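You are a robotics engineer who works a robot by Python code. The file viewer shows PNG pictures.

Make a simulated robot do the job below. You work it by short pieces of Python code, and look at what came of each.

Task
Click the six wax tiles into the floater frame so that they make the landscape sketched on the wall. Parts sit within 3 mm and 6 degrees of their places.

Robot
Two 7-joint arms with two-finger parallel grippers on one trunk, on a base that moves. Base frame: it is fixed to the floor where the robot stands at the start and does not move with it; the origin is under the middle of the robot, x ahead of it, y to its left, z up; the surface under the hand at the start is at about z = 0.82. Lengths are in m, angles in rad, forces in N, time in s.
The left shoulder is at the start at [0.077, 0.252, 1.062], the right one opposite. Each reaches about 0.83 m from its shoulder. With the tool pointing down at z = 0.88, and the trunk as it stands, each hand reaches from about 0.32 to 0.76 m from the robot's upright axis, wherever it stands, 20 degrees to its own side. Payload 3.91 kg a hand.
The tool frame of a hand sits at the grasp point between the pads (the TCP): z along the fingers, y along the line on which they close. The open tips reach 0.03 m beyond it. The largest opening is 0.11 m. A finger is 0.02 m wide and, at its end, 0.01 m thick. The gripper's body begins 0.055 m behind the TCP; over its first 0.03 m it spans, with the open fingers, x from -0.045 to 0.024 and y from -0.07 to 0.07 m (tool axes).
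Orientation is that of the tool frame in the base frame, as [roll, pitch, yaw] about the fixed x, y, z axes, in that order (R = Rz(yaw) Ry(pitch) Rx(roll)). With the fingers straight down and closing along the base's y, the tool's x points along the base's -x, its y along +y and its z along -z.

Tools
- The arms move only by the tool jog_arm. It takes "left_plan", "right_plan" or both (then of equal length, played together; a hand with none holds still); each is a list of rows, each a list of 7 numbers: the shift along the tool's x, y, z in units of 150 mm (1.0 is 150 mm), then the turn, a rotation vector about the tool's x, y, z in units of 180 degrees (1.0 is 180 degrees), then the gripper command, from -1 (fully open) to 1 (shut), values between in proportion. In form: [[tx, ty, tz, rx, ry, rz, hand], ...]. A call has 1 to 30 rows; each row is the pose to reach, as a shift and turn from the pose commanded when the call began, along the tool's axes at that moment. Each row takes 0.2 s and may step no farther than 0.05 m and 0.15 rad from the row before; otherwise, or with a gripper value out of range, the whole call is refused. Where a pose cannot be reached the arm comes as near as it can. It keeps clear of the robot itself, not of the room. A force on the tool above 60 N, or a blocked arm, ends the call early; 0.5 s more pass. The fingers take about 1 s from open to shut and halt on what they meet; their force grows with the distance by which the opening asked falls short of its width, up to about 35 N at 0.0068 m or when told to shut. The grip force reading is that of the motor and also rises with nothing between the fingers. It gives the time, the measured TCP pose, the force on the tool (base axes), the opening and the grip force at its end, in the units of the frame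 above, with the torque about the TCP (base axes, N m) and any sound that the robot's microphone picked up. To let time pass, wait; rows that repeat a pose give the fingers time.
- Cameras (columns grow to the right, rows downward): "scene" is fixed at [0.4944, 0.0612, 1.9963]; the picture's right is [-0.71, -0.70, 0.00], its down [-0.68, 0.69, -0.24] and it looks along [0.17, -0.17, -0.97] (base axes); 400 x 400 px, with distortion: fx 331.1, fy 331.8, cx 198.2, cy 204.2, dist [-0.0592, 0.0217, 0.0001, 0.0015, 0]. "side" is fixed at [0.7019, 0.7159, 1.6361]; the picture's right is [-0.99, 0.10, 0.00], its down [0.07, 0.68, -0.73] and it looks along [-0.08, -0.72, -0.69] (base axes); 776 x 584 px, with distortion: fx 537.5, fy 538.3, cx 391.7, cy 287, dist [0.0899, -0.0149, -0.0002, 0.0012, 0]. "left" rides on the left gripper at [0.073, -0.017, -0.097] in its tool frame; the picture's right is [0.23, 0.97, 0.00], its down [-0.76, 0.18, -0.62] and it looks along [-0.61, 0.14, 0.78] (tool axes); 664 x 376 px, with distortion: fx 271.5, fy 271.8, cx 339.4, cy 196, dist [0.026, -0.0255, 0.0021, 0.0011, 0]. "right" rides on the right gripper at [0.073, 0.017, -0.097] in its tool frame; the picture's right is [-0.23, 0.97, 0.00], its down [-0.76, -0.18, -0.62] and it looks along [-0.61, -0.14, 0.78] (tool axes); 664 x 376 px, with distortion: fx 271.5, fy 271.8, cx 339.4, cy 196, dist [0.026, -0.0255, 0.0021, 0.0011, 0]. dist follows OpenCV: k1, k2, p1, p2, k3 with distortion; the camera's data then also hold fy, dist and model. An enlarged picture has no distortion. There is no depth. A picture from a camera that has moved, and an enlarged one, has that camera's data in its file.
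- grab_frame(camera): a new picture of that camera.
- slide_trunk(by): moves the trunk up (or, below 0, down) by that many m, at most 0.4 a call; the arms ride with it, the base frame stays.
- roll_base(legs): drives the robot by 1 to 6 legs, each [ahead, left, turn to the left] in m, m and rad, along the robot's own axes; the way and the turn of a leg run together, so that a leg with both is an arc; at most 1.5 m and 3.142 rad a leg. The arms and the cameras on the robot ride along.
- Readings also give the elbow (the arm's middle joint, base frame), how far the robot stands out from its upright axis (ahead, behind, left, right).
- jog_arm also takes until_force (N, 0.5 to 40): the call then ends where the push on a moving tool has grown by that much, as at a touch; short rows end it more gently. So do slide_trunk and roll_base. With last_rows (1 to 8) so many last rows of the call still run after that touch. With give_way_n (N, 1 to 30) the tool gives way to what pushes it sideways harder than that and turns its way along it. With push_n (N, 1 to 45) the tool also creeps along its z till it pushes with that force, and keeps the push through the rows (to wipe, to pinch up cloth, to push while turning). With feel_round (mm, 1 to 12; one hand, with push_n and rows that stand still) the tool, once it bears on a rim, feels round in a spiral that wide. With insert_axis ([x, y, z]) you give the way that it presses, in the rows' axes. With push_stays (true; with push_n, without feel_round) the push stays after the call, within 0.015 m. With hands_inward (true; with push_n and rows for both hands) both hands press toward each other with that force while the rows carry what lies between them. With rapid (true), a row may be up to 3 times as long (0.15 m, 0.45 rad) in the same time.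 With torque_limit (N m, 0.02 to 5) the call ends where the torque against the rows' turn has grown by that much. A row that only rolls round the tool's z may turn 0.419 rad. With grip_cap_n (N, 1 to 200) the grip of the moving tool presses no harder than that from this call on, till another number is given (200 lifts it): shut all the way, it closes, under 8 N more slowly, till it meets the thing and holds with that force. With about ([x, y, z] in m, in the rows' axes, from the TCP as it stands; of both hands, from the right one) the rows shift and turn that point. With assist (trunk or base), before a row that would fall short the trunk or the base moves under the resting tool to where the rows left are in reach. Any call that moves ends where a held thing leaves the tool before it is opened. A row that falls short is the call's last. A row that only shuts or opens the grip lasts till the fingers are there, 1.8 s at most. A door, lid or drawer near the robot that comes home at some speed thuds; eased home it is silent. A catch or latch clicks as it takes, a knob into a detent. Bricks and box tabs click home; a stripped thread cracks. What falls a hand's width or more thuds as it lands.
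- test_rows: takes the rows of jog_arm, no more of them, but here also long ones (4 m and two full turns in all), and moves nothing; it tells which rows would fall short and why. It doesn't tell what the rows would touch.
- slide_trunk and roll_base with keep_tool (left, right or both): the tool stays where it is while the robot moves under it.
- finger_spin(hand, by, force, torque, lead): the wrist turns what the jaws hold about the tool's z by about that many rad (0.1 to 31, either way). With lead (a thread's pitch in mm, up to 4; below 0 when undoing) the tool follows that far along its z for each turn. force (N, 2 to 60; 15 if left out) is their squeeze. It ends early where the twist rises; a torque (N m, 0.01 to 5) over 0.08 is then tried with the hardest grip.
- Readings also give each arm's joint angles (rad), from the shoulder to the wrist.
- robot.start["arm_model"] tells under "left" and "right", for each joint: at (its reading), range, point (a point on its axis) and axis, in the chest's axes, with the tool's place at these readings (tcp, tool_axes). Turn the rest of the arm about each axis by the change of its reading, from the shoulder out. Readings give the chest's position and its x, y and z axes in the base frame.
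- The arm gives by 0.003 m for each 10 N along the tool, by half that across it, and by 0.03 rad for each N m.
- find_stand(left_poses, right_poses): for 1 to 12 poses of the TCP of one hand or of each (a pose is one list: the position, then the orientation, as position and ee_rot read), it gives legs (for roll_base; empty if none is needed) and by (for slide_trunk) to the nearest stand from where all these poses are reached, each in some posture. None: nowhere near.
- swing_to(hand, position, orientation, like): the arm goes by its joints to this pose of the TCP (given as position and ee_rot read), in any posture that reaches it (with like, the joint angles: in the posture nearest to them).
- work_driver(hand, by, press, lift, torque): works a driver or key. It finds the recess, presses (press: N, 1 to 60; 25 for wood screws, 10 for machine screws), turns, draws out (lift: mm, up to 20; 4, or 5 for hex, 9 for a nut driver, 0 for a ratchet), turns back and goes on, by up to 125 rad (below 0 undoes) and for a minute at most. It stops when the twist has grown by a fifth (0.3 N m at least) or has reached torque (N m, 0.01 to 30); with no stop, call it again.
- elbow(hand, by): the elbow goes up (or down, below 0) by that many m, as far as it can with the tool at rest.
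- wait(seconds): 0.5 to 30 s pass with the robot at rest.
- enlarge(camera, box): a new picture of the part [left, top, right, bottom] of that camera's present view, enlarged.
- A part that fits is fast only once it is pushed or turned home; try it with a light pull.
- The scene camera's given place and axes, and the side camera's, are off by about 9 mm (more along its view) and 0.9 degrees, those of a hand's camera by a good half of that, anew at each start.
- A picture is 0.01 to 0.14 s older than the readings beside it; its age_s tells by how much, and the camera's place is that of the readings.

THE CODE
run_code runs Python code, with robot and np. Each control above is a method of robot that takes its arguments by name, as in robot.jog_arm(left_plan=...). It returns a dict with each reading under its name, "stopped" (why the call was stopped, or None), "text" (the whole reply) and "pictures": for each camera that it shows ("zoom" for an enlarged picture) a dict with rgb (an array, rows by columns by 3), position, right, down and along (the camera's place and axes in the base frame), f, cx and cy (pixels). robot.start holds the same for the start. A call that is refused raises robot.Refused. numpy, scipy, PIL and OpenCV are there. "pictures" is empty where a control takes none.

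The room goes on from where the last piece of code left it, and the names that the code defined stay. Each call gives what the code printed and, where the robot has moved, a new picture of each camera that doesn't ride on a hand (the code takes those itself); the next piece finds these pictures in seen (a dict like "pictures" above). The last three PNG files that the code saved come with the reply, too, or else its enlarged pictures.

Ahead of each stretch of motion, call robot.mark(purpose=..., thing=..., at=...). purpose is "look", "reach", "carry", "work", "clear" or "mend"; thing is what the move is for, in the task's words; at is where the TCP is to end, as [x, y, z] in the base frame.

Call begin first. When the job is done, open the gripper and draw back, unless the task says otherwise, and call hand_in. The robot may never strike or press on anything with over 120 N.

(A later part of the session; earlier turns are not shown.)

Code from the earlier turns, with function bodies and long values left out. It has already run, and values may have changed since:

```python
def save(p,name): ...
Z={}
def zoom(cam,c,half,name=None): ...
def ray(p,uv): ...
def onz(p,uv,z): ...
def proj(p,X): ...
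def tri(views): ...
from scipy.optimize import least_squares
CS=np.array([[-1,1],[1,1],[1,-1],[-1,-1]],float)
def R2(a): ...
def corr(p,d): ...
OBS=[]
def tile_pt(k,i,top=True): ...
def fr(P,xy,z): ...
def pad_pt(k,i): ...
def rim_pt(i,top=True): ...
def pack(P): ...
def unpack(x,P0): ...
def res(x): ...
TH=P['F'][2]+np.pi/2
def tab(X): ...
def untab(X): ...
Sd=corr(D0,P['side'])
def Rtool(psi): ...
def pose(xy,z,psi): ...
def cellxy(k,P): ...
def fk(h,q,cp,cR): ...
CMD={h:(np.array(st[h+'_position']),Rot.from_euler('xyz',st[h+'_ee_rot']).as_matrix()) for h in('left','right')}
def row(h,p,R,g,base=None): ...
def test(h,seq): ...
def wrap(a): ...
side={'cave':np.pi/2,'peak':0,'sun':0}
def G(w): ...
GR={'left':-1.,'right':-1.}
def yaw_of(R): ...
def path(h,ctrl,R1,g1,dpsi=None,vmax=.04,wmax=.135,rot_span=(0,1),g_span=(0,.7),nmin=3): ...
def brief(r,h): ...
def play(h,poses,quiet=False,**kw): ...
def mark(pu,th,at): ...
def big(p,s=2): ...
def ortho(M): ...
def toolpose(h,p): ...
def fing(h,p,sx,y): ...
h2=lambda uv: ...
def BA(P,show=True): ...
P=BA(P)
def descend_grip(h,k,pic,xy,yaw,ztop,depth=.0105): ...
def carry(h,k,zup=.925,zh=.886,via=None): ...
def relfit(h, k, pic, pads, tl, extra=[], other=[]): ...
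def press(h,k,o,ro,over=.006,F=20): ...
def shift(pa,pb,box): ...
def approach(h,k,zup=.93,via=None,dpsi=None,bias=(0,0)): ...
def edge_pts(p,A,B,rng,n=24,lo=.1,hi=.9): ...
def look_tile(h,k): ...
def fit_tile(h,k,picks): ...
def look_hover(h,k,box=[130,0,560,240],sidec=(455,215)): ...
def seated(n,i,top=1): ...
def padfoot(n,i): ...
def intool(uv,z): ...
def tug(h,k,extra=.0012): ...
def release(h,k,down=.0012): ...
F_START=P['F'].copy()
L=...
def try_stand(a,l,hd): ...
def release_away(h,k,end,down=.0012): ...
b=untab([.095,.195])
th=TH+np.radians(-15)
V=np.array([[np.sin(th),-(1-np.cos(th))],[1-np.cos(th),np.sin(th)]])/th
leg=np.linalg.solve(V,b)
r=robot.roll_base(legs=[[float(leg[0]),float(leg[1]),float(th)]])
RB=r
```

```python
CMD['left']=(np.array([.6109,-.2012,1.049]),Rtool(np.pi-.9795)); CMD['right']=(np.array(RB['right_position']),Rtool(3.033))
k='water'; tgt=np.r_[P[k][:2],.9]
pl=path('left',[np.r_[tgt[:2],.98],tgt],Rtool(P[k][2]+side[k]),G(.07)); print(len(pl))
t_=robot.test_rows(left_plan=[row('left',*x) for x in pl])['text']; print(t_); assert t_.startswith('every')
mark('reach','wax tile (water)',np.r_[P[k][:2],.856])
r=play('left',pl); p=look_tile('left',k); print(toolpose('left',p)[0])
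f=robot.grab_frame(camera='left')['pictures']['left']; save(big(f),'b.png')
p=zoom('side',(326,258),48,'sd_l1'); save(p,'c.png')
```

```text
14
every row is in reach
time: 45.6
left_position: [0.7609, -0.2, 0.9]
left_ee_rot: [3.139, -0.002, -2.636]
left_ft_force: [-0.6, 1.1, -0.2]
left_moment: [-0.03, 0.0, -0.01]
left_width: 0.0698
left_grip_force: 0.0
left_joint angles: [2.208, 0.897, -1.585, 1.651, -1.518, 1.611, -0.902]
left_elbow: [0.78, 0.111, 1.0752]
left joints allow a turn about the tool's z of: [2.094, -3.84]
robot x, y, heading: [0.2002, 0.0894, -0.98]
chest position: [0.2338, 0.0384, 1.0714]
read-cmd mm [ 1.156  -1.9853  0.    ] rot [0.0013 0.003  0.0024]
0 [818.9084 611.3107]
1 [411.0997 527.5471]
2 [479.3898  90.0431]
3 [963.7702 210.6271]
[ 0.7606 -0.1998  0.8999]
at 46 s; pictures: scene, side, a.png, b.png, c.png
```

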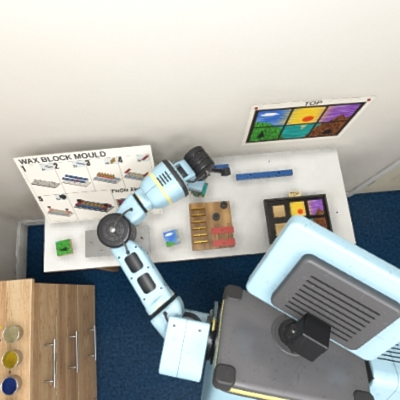

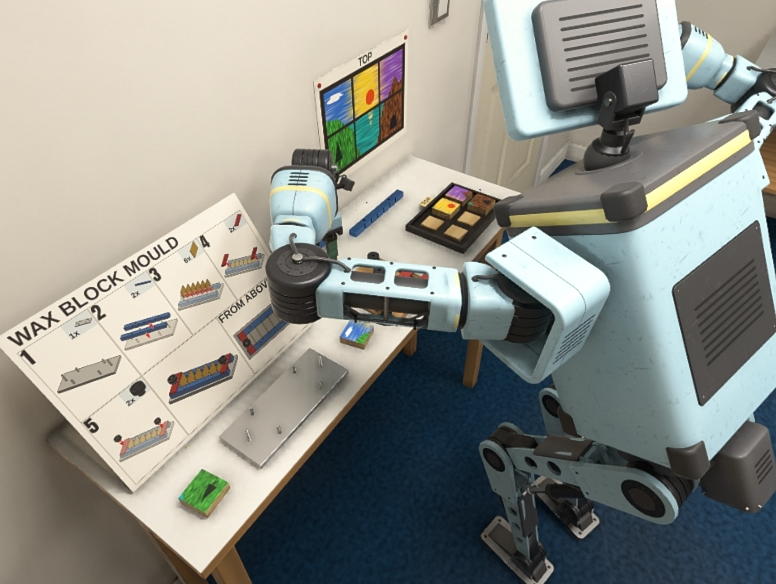

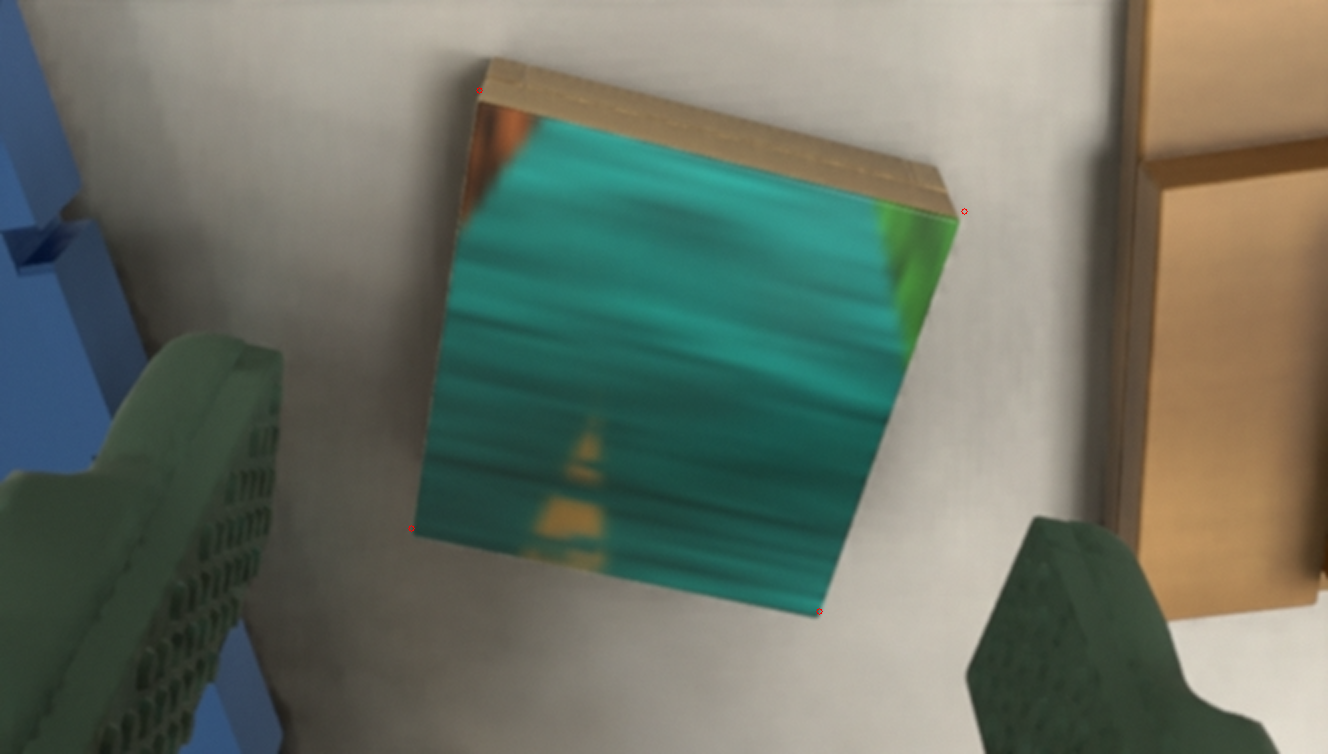

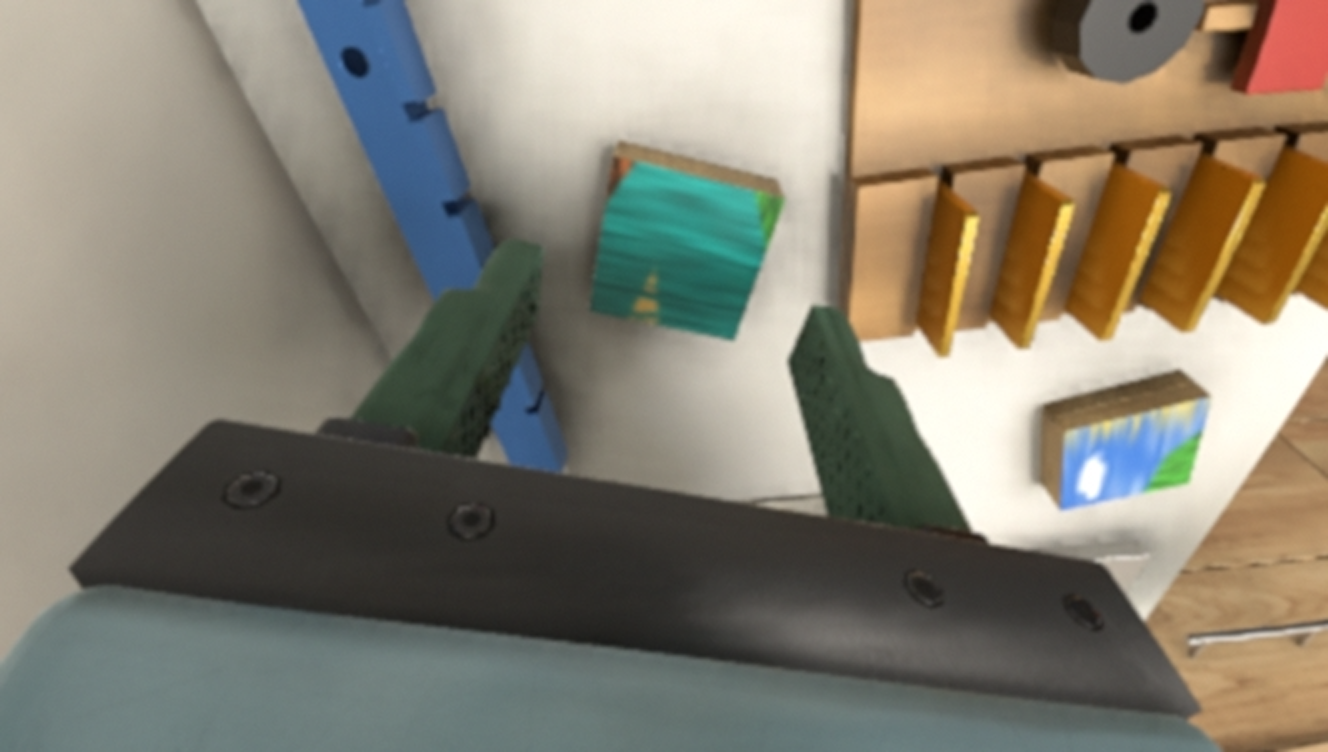

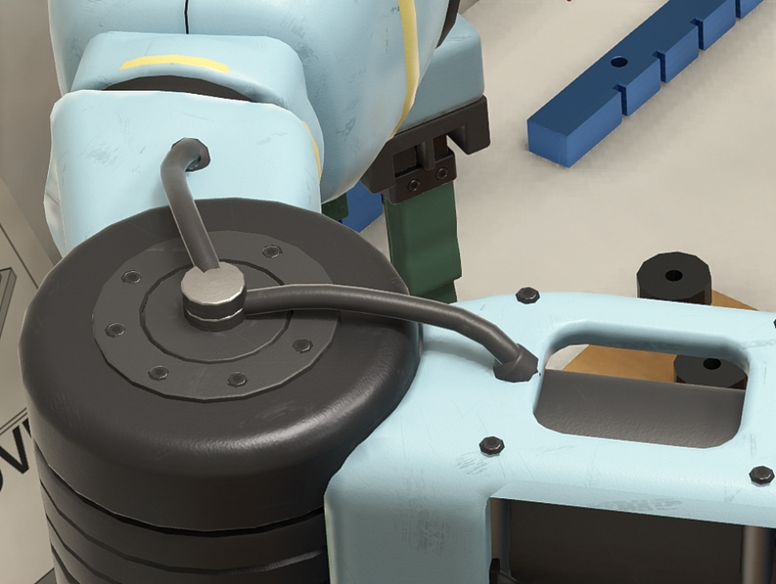

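```python
pic=Z['pre_water']
LO=[o_ for o_ in OBS if o_[0]=='left']+[('left',pic,fing('left',pic,sx,y),h2(uv)) for sx,y,uv in [(1,-.0349,(284,351)),(1,.0349,(1034,515)),(-1,.0349,(964,678))]]
picks=[(0,1,(818,618)),(1,1,(413,535)),(2,1,(478,100)),(3,1,(959,220)),(2,0,(491,57)),(3,0,(937,167))]
def res(x):
    r=[]
    for _,p,f_,uv in LO: r+=list((proj(corr(p,x[:6]),f_(P))[0]-uv)/(1.5 if p['f']>1600 else .8))
    q=corr(pic,x[:6])
    for i,top,uv in picks: r+=list((proj(q,np.r_[x[6:8]+R2(x[8])@CS[i]*P['w'][0]/2,x[9]-(0 if top else P['h'][0])])[0]-h2(uv))/.6)
    return np.r_[r,x[:6]/(.55*np.array([.005,.005,.008,.009,.009,.009])),(x[9]-.8363)/.001]
s=least_squares(res,np.r_[P['left'],P['water'],.836],x_scale=.01); print(s.x,np.abs(s.fun).max()); P['left']=s.x[:6]
x=fit_tile('left','water',picks); qq=corr(pic,P['left'])
for e in [((150,365),(283,740)),((1128,0),(1105,520))]:
    c=np.array([R2(-x[2])@(onz(qq,h2(uv),x[3]-P['h'][0])[0][:2]-x[:2]) for uv in e]); pf=np.polyfit(c[:,1],c[:,0],1); room=np.abs(np.polyval(pf,[-.01,.01])).min(); print('room',room); assert room>.048
r=descend_grip('left','water',pic,x[:2],x[2],x[3])
assert .049<r['left_width']<.053 and not r['stopped']
r=carry('left','water',zup=.955); look_hover('left','water',box=[130,0,560,240])
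```

```text
[ 0.0018  0.0017  0.0007  0.0003 -0.004  -0.0058  0.7607 -0.1975 -1.0643  0.8359] 2.3833421641274555
tile [ 0.7607 -0.1974 -1.0643  0.8359] was [ 0.7597 -0.198  -1.0676] rms 0.43750635339328675
room 0.06523879846053635
room 0.05435062626199567
shift [ 0.0001  0.0023 -0.0445] turn 0.0008456601416040321
time: 47.9
left_position: [0.7616, -0.1953, 0.8556]
left_ee_rot: [3.138, -0.001, -2.636]
left_ft_force: [0.8, 0.2, 0.9]
left_moment: [-0.04, 0.02, 0.02]
left_width: 0.0512
left_grip_force: 34.8
left_joint angles: [2.129, 0.909, -1.606, 1.663, -1.574, 1.532, -0.902]
left_elbow: [0.7831, 0.1109, 1.0561]
left joints allow a turn about the tool's z of: [2.094, -3.84]
robot x, y, heading: [0.2002, 0.0894, -0.98]
chest position: [0.2338, 0.0384, 1.0714]
read-cmd mm [1.8017 0.4122 0.1473] rot [0.0027 0.0026 0.0015]
17 rows
time: 51.7
left_position: [0.4021, -0.3458, 0.8854]
left_ee_rot: [-3.138, -0.003, 2.437]
left_ft_force: [0.1, 0.7, -0.3]
left_moment: [0.01, 0.01, 0.02]
left_width: 0.0512
left_grip_force: 34.9
left_joint angles: [2.166, 0.019, -1.567, 1.484, -1.539, 1.574, -1.405]
left_elbow: [0.6184, -0.1247, 1.0707]
left joints allow a turn about the tool's z of: [1.571, -4.363]
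robot x, y, heading: [0.2002, 0.0894, -0.98]
chest position: [0.2333, 0.0373, 1.0718]
read-cmd mm [ 1.0691 -1.0891 -0.6   ] rot [-0.0008  0.0046 -0.0026]
cloud [(2, (790, 634)), (3, (961, 667))]
sun [(0, (652, 742)), (1, (486, 714)), (2, (507, 581)), (3, (694, 616))]
peak [(0, (394, 699)), (1, (215, 669)), (2, (196, 522)), (3, (403, 561))]
tree [(0, (1008, 592)), (1, (825, 555)), (2, (907, 368)), (3, (1117, 418))]
water [(0, (723, 534)), (1, (521, 493)), (2, (554, 283)), (3, (789, 339))]
cave [(0, (408, 471)), (1, (184, 425)), (2, (155, 188)), (3, (421, 252))]
at 52 s; pictures: scene, side, b.png, c.png
```

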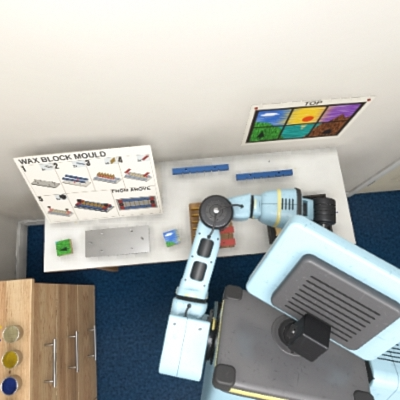

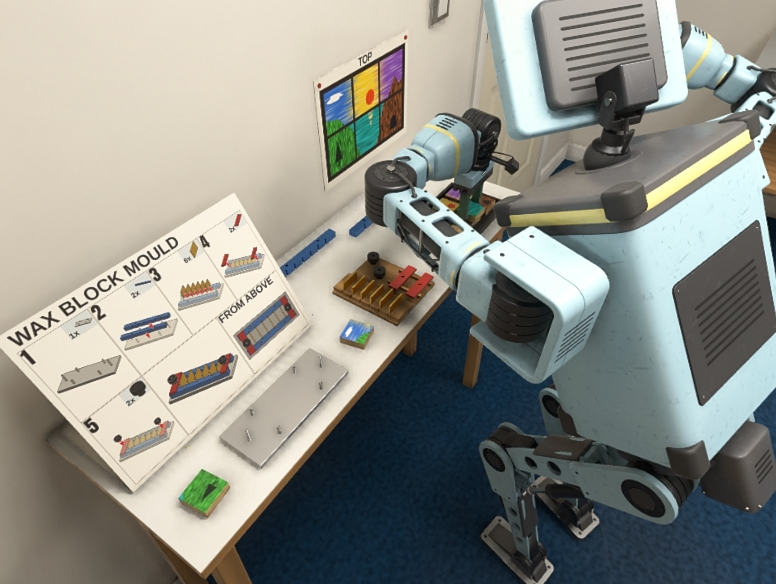

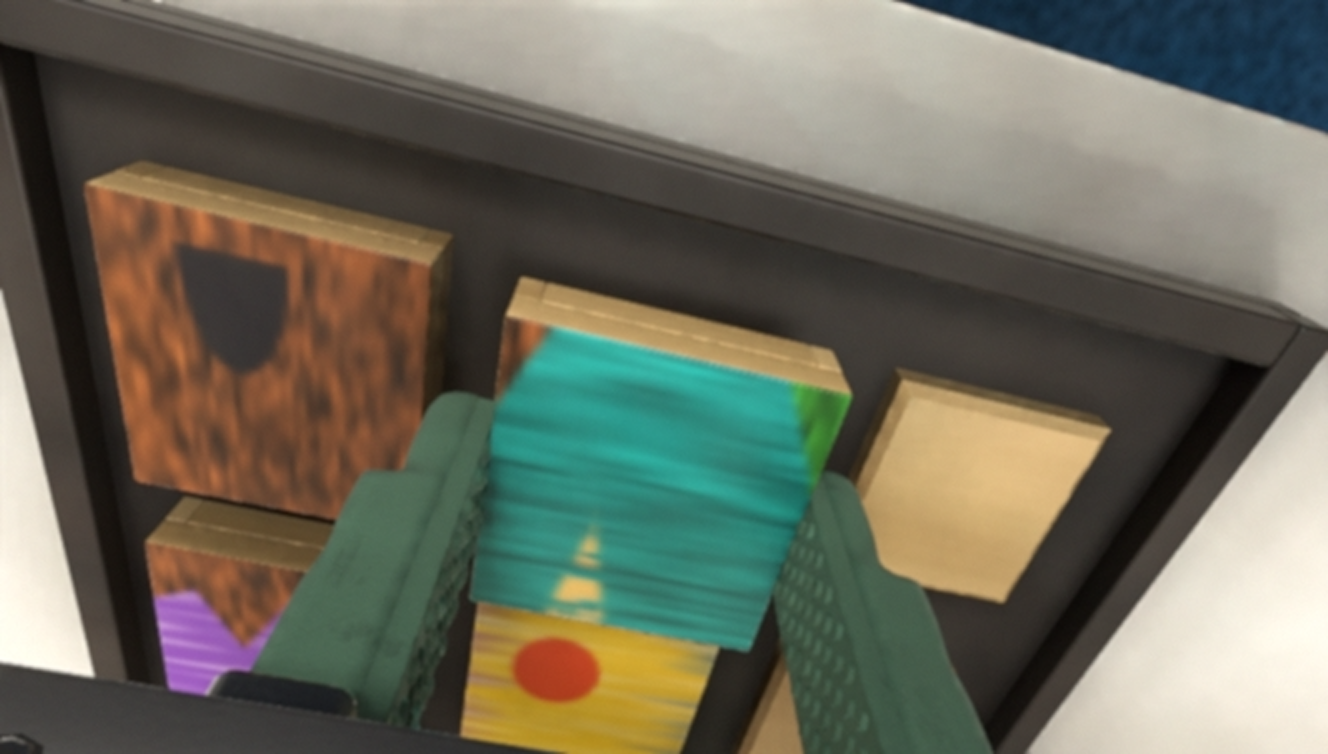

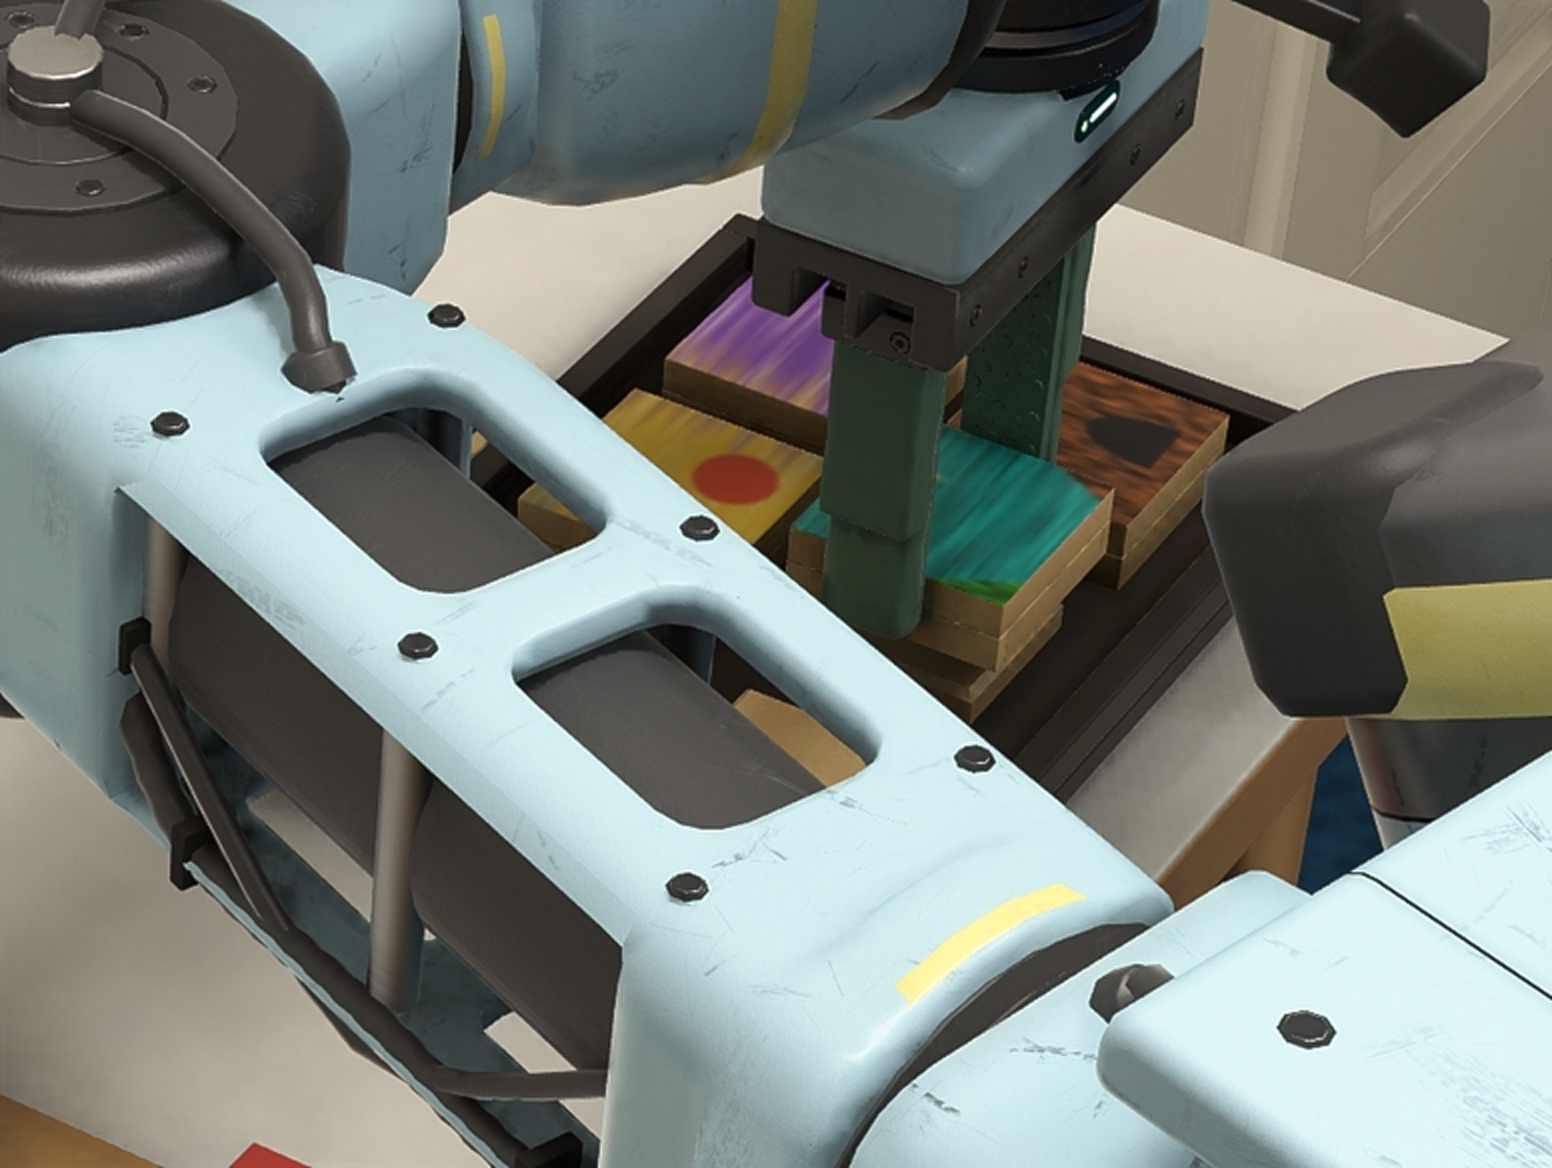

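```python
def upd_frame(pic,obs):
    q=corr(pic,P['side']); F0=P['F'].copy()
    def res(x):
        P['F']=x.copy(); return np.r_[np.concatenate([proj(q,f_())[0]-h2(uv) for f_,uv in obs]),(x[2]-F0[2])/.01]
    s=least_squares(res,F0,x_scale=.01); P['F']=s.x; print('frame moved in all',P['F']-F_START,'max res',np.abs(s.fun).max())
upd_frame(Z['sdh_water'],[(lambda:seated('cave',2),(1228,414)),(lambda:seated('cave',3),(1127,526)),(lambda:seated('cave',3,0),(1120,590)),(lambda:seated('peak',0),(665,359)),(lambda:rim_pt(1)(P),(739,214)),(lambda:seated('sun',0),(519,497)),(lambda:pad_pt('water',3)(P),(973,705))])
pads=[('tree',3,(1111,430)),('tree',0,(1004,603)),('tree',2,(903,378))]
oth=[(seated('cave',2),(86,184)),(seated('cave',3),(432,266)),(seated('cave',1),(135,481)),(seated('cave',2,0),(137,162)),(seated('cave',3,0),(453,235)),(seated('peak',2),(146,541)),(seated('peak',2,0),(186,496))]
tl=[(2,1,(504,316)),(3,1,(851,395)),(0,1,(750,651)),(1,1,(471,598)),(2,0,(522,276)),(3,0,(833,349))]
ex=[('side',Z['sdh_water'],i,t_,uv) for i,t_,uv in [(0,1,(790,524)),(3,1,(1003,605)),(2,1,(1114,487)),(3,0,(997,671))]]
o,ro=relfit('left','water',Z['hov_water'],pads,tl,other=oth); o2,ro2=relfit('left','water',Z['hov_water'],pads,tl,ex,oth)
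```

```text
frame moved in all [-0.0001 -0.0043  0.0063] max res 1.3396628450421986
rms 0.74 max 2.30 cam shift [-0.0013 -0.0006 -0.0006] [-0.0027  0.0031 -0.006 ] 
 tile bottom centre in cell frame mm [-0.0525 -2.5001 29.4181] rot [-0.0036  0.0055  0.006 ]
rms 0.84 max 2.54 cam shift [-0.0005 -0.0008 -0.0003] [ 0.0021  0.0019 -0.0053] 
 tile bottom centre in cell frame mm [-0.1547 -2.1439 29.242 ] rot [-0.0046  0.003   0.0028]
at 52 s; pictures: none, as the robot has not moved
```

```python
r=press('left','water',(o+o2)/2,(ro+ro2)/2)
pa=robot.enlarge(camera='left',box=[130,0,560,240])['pictures']['zoom']; p=pa
if 'snap' in r['text'] and not r['stopped']:
    r=tug('left','water')
    p=robot.enlarge(camera='left',box=[130,0,560,240])['pictures']['zoom']; print('frame against hand px',shift(pa,p,(0,80,200,240)))
save(big(p),'b.png'); p=zoom('side',(455,215),52,'sds_water'); save(p,'c.png')
```

```text
seat [ 0.4027 -0.3463  0.8665]
time: 53.7
left_position: [0.4036, -0.3477, 0.8662]
left_ee_rot: [3.141, -0.004, 2.436]
left_ft_force: [1.0, 0.7, 14.2]
left_moment: [0.19, -0.07, 0.02]
left_width: 0.0512
left_grip_force: 35.3
left_joint angles: [2.136, 0.016, -1.59, 1.47, -1.564, 1.553, -1.414]
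left_elbow: [0.6182, -0.1259, 1.0617]
left joints allow a turn about the tool's z of: [1.571, -4.363]
robot x, y, heading: [0.2002, 0.0894, -0.98]
chest position: [0.2335, 0.0385, 1.0714]
heard: snap
read-cmd mm [ 0.8531 -1.4213  5.73  ] rot [0.003  0.0027 0.0008]
time: 54.3
left_position: [0.4036, -0.3476, 0.8663]
left_ee_rot: [3.141, -0.004, 2.436]
left_ft_force: [-0.4, -0.1, -3.2]
left_moment: [0.06, -0.02, 0.0]
left_width: 0.0512
left_grip_force: 35.2
left_joint angles: [2.138, 0.017, -1.59, 1.475, -1.564, 1.553, -1.41]
left_elbow: [0.6163, -0.1262, 1.0648]
left joints allow a turn about the tool's z of: [1.571, -4.363]
robot x, y, heading: [0.2002, 0.0894, -0.98]
chest position: [0.2331, 0.0384, 1.0717]
read-cmd mm [ 0.7031 -1.4263 -2.1969] rot [0.003  0.0027 0.0008]
frame against hand px [-0.0255  0.0209]
at 54 s; pictures: scene, side, b.png, c.png
```

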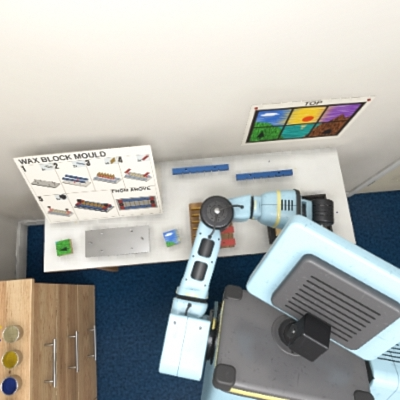

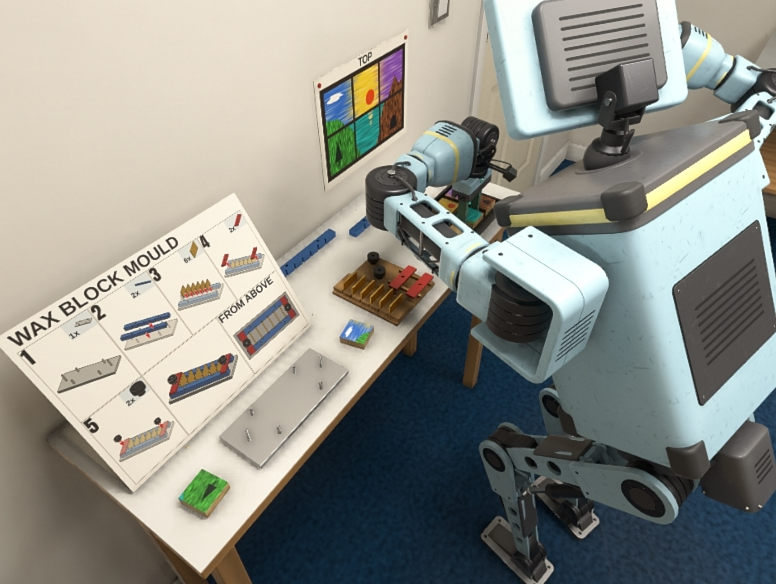

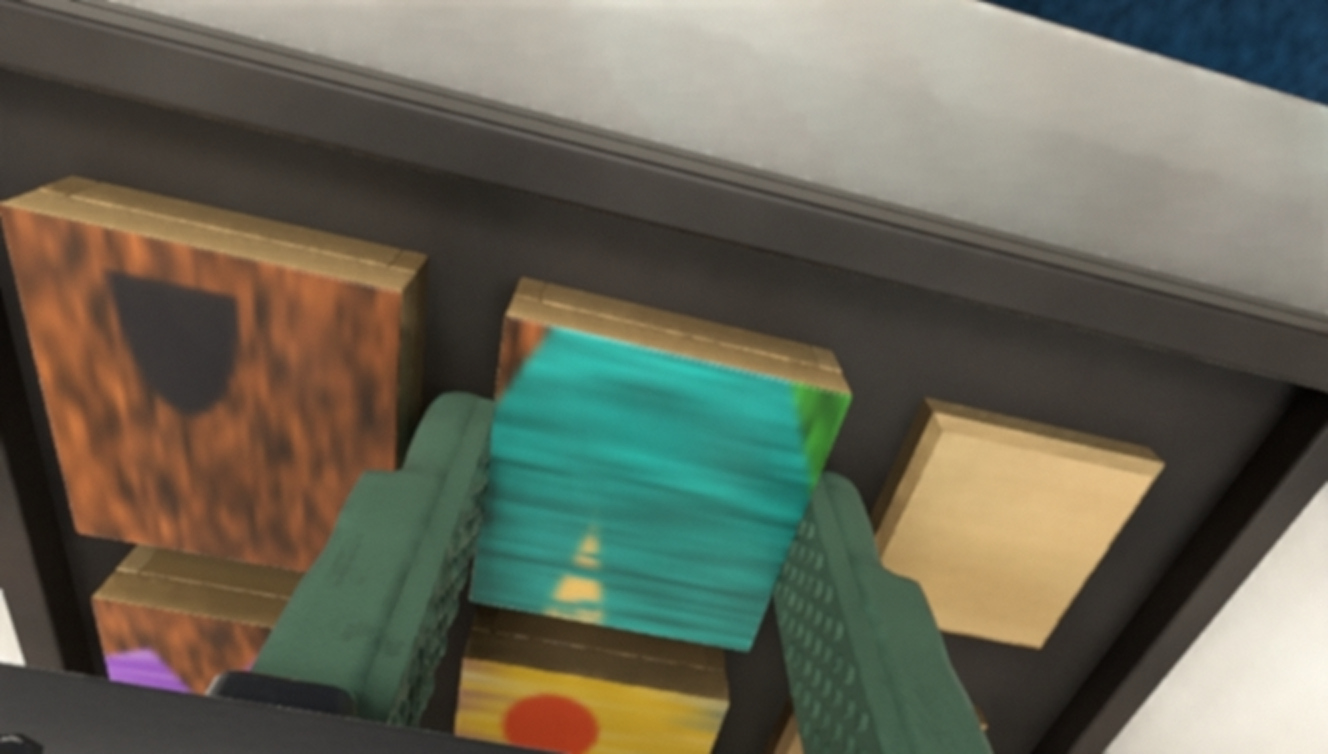

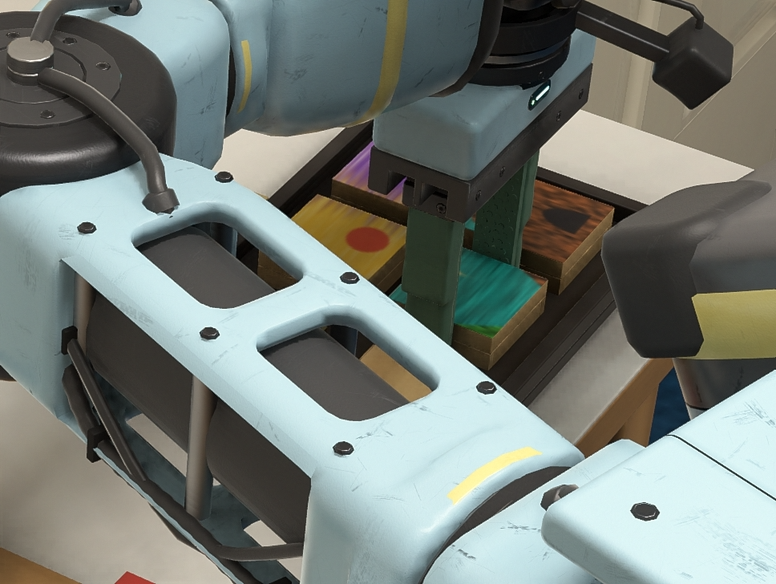

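```python
r=release('left','water'); print(r['left_width'],r['left_ft_force'],r.get('heard')); assert not r['stopped']
p=approach('left','cloud',zup=.95,bias=(0,.0015))
```

```text
read-cmd mm [-2.1969 -0.5263  0.3031] rot [-0.0002 -0.0011  0.0018]
0.055 [-0.1, 0.7, -0.8] None
16 rows
time: 59.1
left_position: [0.7002, 0.001, 0.9002]
left_ee_rot: [3.136, 0.001, 2.671]
left_ft_force: [0.7, -0.2, 0.7]
left_moment: [-0.01, 0.0, -0.03]
left_width: 0.0721
left_grip_force: 0.1
left_joint angles: [2.11, 1.492, -1.45, 2.363, -1.503, 1.646, -1.761]
left_elbow: [0.7559, 0.3011, 1.068]
left joints allow a turn about the tool's z of: [1.222, -4.712]
robot x, y, heading: [0.2002, 0.0894, -0.98]
chest position: [0.2333, 0.0387, 1.0746]
read-cmd mm [-0.0862 -0.6017  0.2   ] rot [ 0.0045 -0.0034 -0.0013]
0 [805.709  610.1889]
1 [393.0521 527.3381]
2 [455.3855  84.2736]
3 [946.7951 203.7505]
at 59 s; pictures: scene, side, a.png
```

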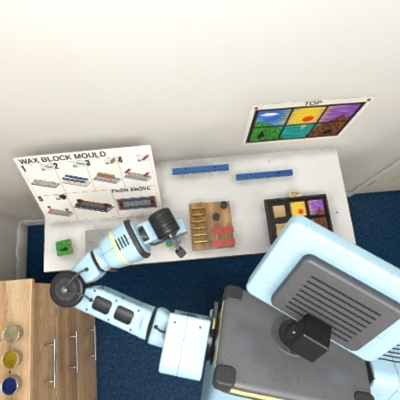

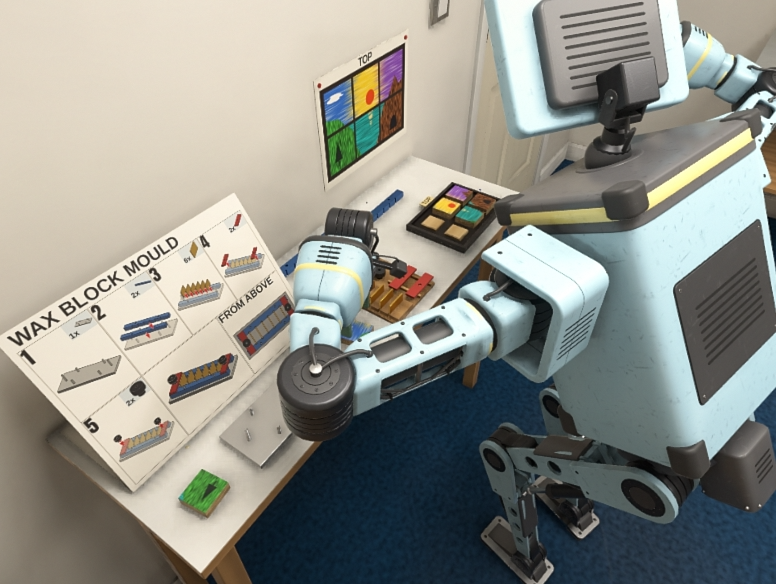

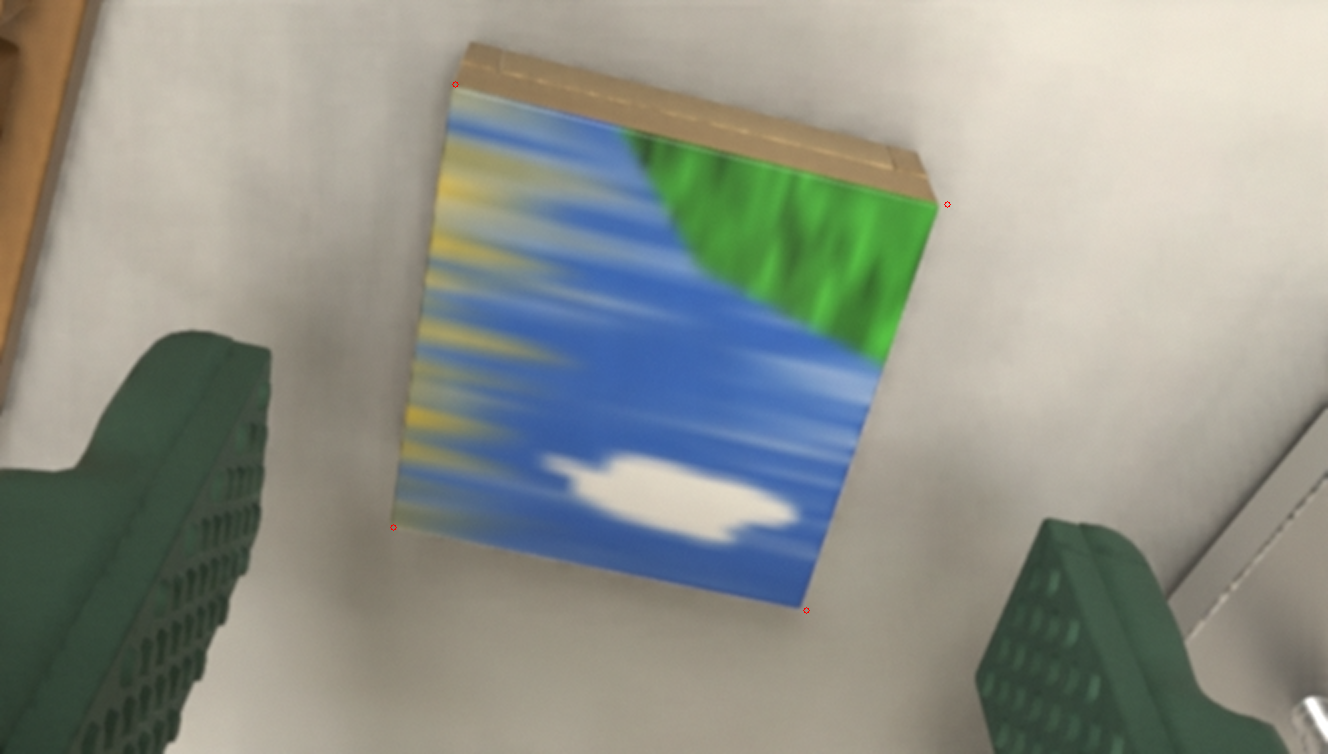

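```python
def track_frame():
    p=zoom('side',(455,215),52); ref=Z['sdh_sun']
    s1=shift(ref,p,(95,320,175,410)); s2=shift(ref,p,(390,455,480,530)); s3=shift(ref,p,(345,95,388,122)) if False else None
    upd_frame(p,[(lambda:rim_pt(0)(P),np.array((226,696))+2*s1),(lambda:rim_pt(3)(P),np.array((882,960))+2*s2),(lambda:rim_pt(0,0)(P),np.array((225,760))+2*s1),(lambda:rim_pt(3,0)(P),np.array((877,1027))+2*s2)])
    return p
p=track_frame()
x=fit_tile('left','cloud',[(0,1,(802,608)),(1,1,(391,526)),(2,1,(454,86)),(3,1,(939,205)),(2,0,(470,41)),(3,0,(917,151))])
assert np.linalg.norm((P['F']-F_START)[:2])<.008
r=descend_grip('left','cloud',Z['pre_cloud'],x[:2],x[2],x[3])
assert .049<r['left_width']<.053 and not r['stopped']
r=carry('left','cloud',zup=.96); look_hover('left','cloud',box=[80,0,500,240])
```

```text
frame moved in all [-0.0016 -0.0065  0.0104] max res 1.2255914236531567
tile [ 0.7007 -0.0005 -2.0393  0.8349] was [ 0.7003  0.0001 -2.04  ] rms 0.5321569142876628
shift [-0.0001 -0.0005 -0.0443] turn 0.0027570874139239976
time: 61.5
left_position: [0.7006, 0.0009, 0.8551]
left_ee_rot: [-3.138, -0.005, 2.675]
left_ft_force: [0.7, -0.4, 0.5]
left_moment: [0.0, 0.02, 0.0]
left_width: 0.0511
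left_grip_force: 34.7
left_joint angles: [2.004, 1.499, -1.506, 2.367, -1.62, 1.531, -1.761]
left_elbow: [0.7564, 0.3051, 1.0616]
left joints allow a turn about the tool's z of: [1.222, -4.712]
robot x, y, heading: [0.2002, 0.0894, -0.98]
chest position: [0.2332, 0.0388, 1.0746]
read-cmd mm [ 0.4572 -0.2153 -0.5978] rot [-0.001   0.0061 -0.0001]
17 rows
time: 65.2
left_position: [0.4932, -0.3421, 0.8863]
left_ee_rot: [-3.141, 0.0, 2.455]
left_ft_force: [0.1, -1.0, 0.3]
left_moment: [-0.01, -0.01, -0.01]
left_width: 0.0511
left_grip_force: 34.7
left_joint angles: [2.161, 0.211, -1.562, 1.508, -1.546, 1.585, -1.552]
left_elbow: [0.6727, -0.0868, 1.0721]
left joints allow a turn about the tool's z of: [1.396, -4.538]
robot x, y, heading: [0.2002, 0.0894, -0.98]
chest position: [0.2337, 0.0366, 1.0721]
read-cmd mm [ 0.1546 -1.8056  0.3   ] rot [-0.0005  0.0004  0.005 ]
cloud [(0, (900, 544)), (1, (699, 502)), (2, (733, 293)), (3, (968, 351))]
sun [(0, (586, 479)), (1, (362, 432)), (2, (334, 196)), (3, (601, 261))]
peak [(0, (236, 406)), (3, (183, 159))]
tree [(0, (1014, 218)), (1, (757, 149))]
water [(0, (611, 109)), (1, (315, 29))]
cave []
at 65 s; pictures: scene, side, b.png, c.png
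```

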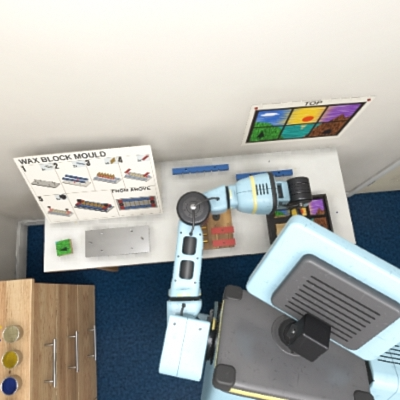

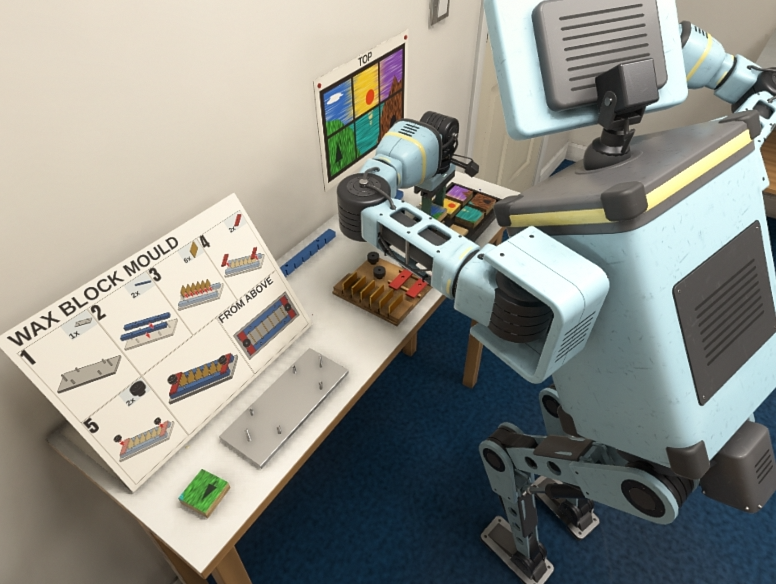

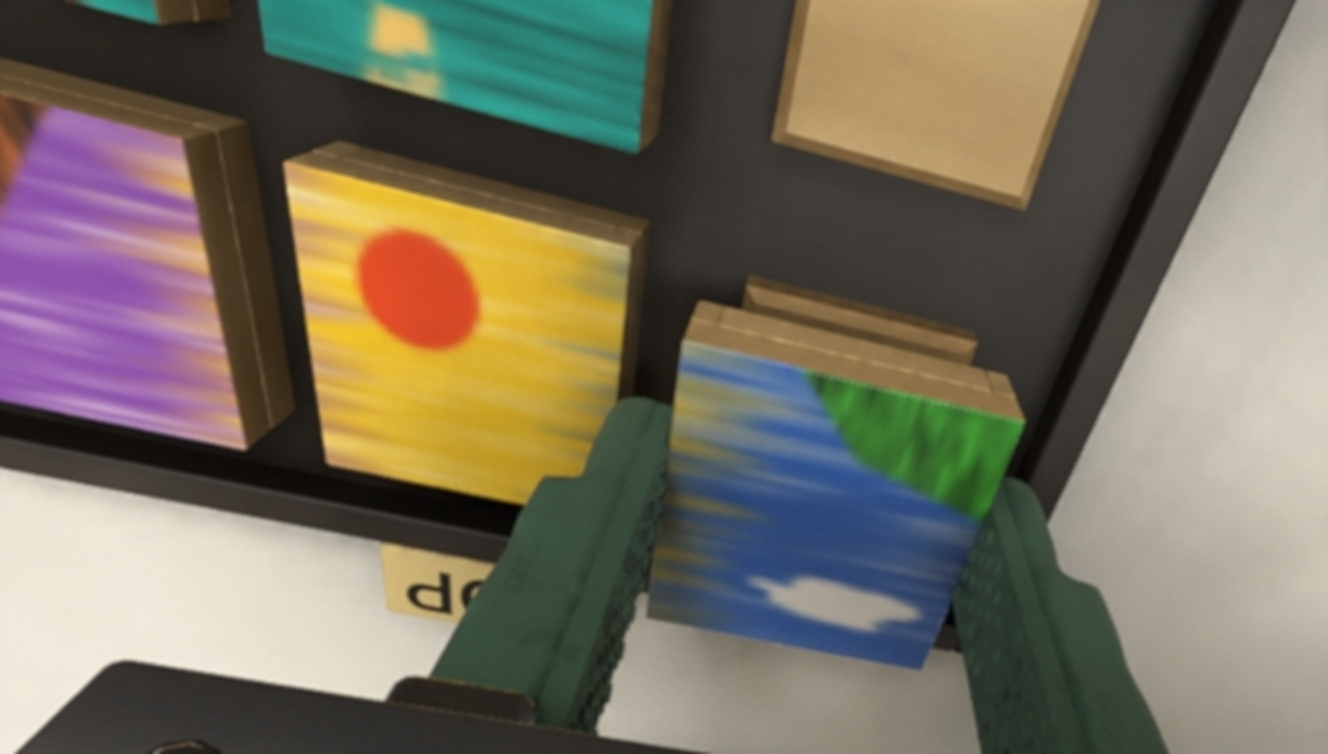

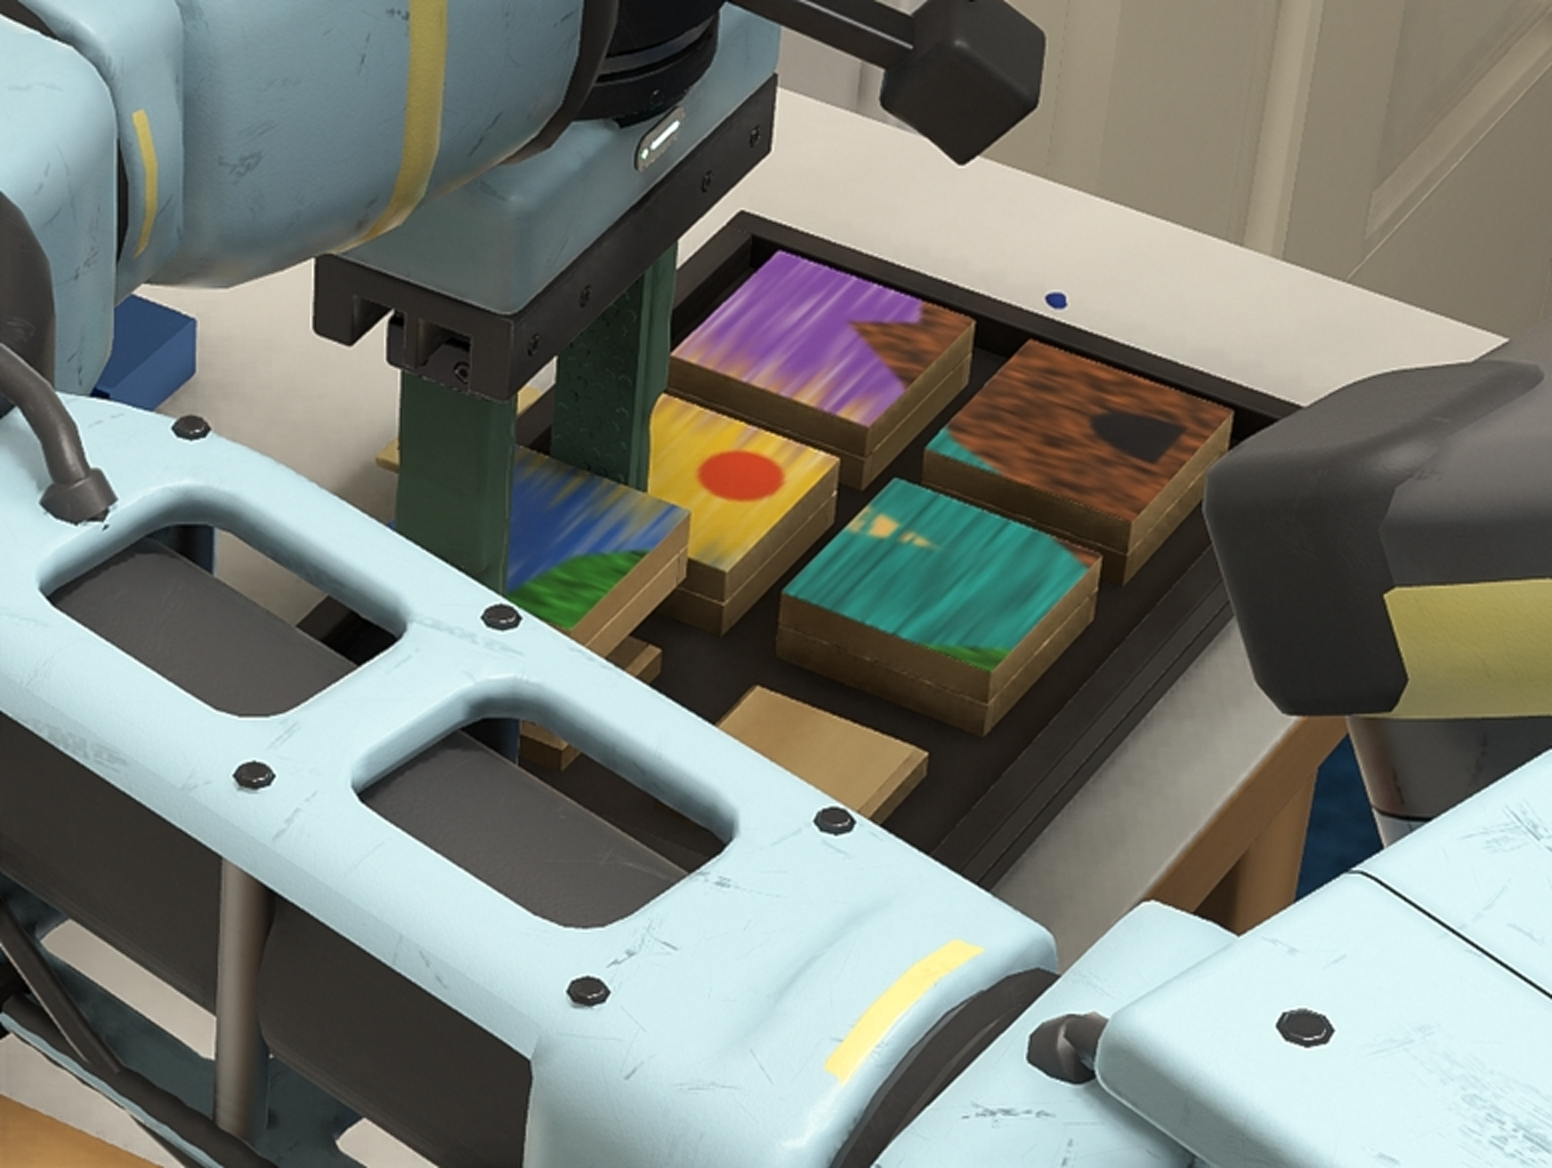

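```python
pads=[('tree',1,(771,140)),('tree',0,(1027,210)),('cloud',2,(746,284)),('cloud',3,(978,342))]
oth=[(seated('sun',2),(284,162)),(seated('sun',3),(631,248)),(seated('sun',1),(327,464)),(seated('sun',2,0),(338,141)),(seated('sun',3,0),(650,219)),(seated('peak',3),(183,138)),(seated('peak',0),(246,450)),(seated('peak',3,0),(247,120)),(seated('peak',0,0),(294,411)),(seated('water',0),(638,153)),(seated('water',1),(265,53))]
tl=[(2,1,(683,340)),(3,1,(1025,421)),(0,1,(921,670)),(1,1,(647,617)),(2,0,(699,299)),(3,0,(1008,374))]
ex=[('side',Z['sdh_cloud'],i,t_,uv) for i,t_,uv in [(2,1,(690,512)),(2,0,(685,578))]]
o,ro=relfit('left','cloud',Z['hov_cloud'],pads,tl,other=oth); o2,ro2=relfit('left','cloud',Z['hov_cloud'],pads,tl,ex,oth)
assert np.linalg.norm(o-o2)<.001 and np.linalg.norm(o[:2])<.005
r=press('left','cloud',(o+o2)/2,(ro+ro2)/2); print([k_ for k_ in r if 'hear' in k_])
pa=robot.enlarge(camera='left',box=[80,0,500,240])['pictures']['zoom']; p=pa
if 'snap' in r['text'] and not r['stopped']:
    r=tug('left','cloud')
    p=robot.enlarge(camera='left',box=[80,0,500,240])['pictures']['zoom']; print('frame against hand px',shift(pa,p,(0,20,280,230)))
Z['tug_cloud']=p; save(big(p),'b.png'); p=zoom('side',(455,215),52,'sds_cloud'); save(p,'c.png')
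print('frame since hover',shift(Z['sdh_cloud'],p,(440,140,600,370)))
```

```text
rms 0.97 max 3.05 cam shift [ 0.0004 -0.0023  0.0023] [ 0.0024 -0.0011 -0.0028] 
 tile bottom centre in cell frame mm [ 2.0541  3.0803 32.5854] rot [-0.0041  0.0016  0.0017]
rms 1.03 max 3.20 cam shift [ 0.0011 -0.0018  0.002 ] [ 0.0043 -0.0049 -0.0049] 
 tile bottom centre in cell frame mm [ 1.8353  3.5392 31.4214] rot [0.0012 0.0053 0.0027]
Traceback (most recent call last):
  File "code36", line 7, in <module>
    assert np.linalg.norm(o-o2)<.001 and np.linalg.norm(o[:2])<.005
           ^^^^^^^^^^^^^^^^^^^^^^^^^^^^^^^^^^^^^^^^^^^^^^^^^^^^^^^^
AssertionError
at 65 s; pictures: none, as the robot has not moved
```

```python
r=press('left','cloud',(o+o2)/2,(ro+ro2)/2); print([k_ for k_ in r if 'hear' in k_])
pa=robot.enlarge(camera='left',box=[80,0,500,240])['pictures']['zoom']; p=pa
if 'snap' in r['text'] and not r['stopped']:
    r=tug('left','cloud')
    p=robot.enlarge(camera='left',box=[80,0,500,240])['pictures']['zoom']; print('frame against hand px',shift(pa,p,(0,20,280,230)))
Z['tug_cloud']=p; save(big(p),'b.png'); p=zoom('side',(455,215),52,'sds_cloud'); save(p,'c.png')
print('frame since hover',shift(Z['sdh_cloud'],p,(440,140,600,370)))
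```

```text
seat [ 0.4917 -0.3367  0.8638]
time: 67.3
left_position: [0.4923, -0.3371, 0.8656]
left_ee_rot: [-3.137, -0.002, 2.447]
left_ft_force: [1.3, 0.8, 17.6]
left_moment: [0.2, 0.09, 0.0]
left_width: 0.0511
left_grip_force: 35.3
left_joint angles: [2.126, 0.216, -1.58, 1.524, -1.576, 1.557, -1.552]
left_elbow: [0.6718, -0.0853, 1.0622]
left joints allow a turn about the tool's z of: [1.396, -4.538]
robot x, y, heading: [0.2002, 0.0894, -0.98]
chest position: [0.2328, 0.0378, 1.0723]
heard: snap
read-cmd mm [ 0.5635 -0.4144  7.8034] rot [-0.0023  0.0045 -0.0008]
['heard']
time: 67.9
left_position: [0.4922, -0.3371, 0.8658]
left_ee_rot: [-3.139, -0.002, 2.447]
left_ft_force: [0.2, -0.1, -2.5]
left_moment: [0.02, 0.04, 0.05]
left_width: 0.0511
left_grip_force: 34.6
left_joint angles: [2.128, 0.218, -1.58, 1.529, -1.576, 1.559, -1.548]
left_elbow: [0.6745, -0.0866, 1.059]
left joints allow a turn about the tool's z of: [1.396, -4.538]
robot x, y, heading: [0.2002, 0.0894, -0.98]
chest position: [0.2342, 0.0384, 1.0722]
read-cmd mm [ 0.2685 -0.5344 -1.6582] rot [-0.0007  0.0032 -0.0008]
frame against hand px [-0.1203  0.0295]
frame since hover [0.0441 0.0487]
at 68 s; pictures: scene, side, b.png, c.png
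```

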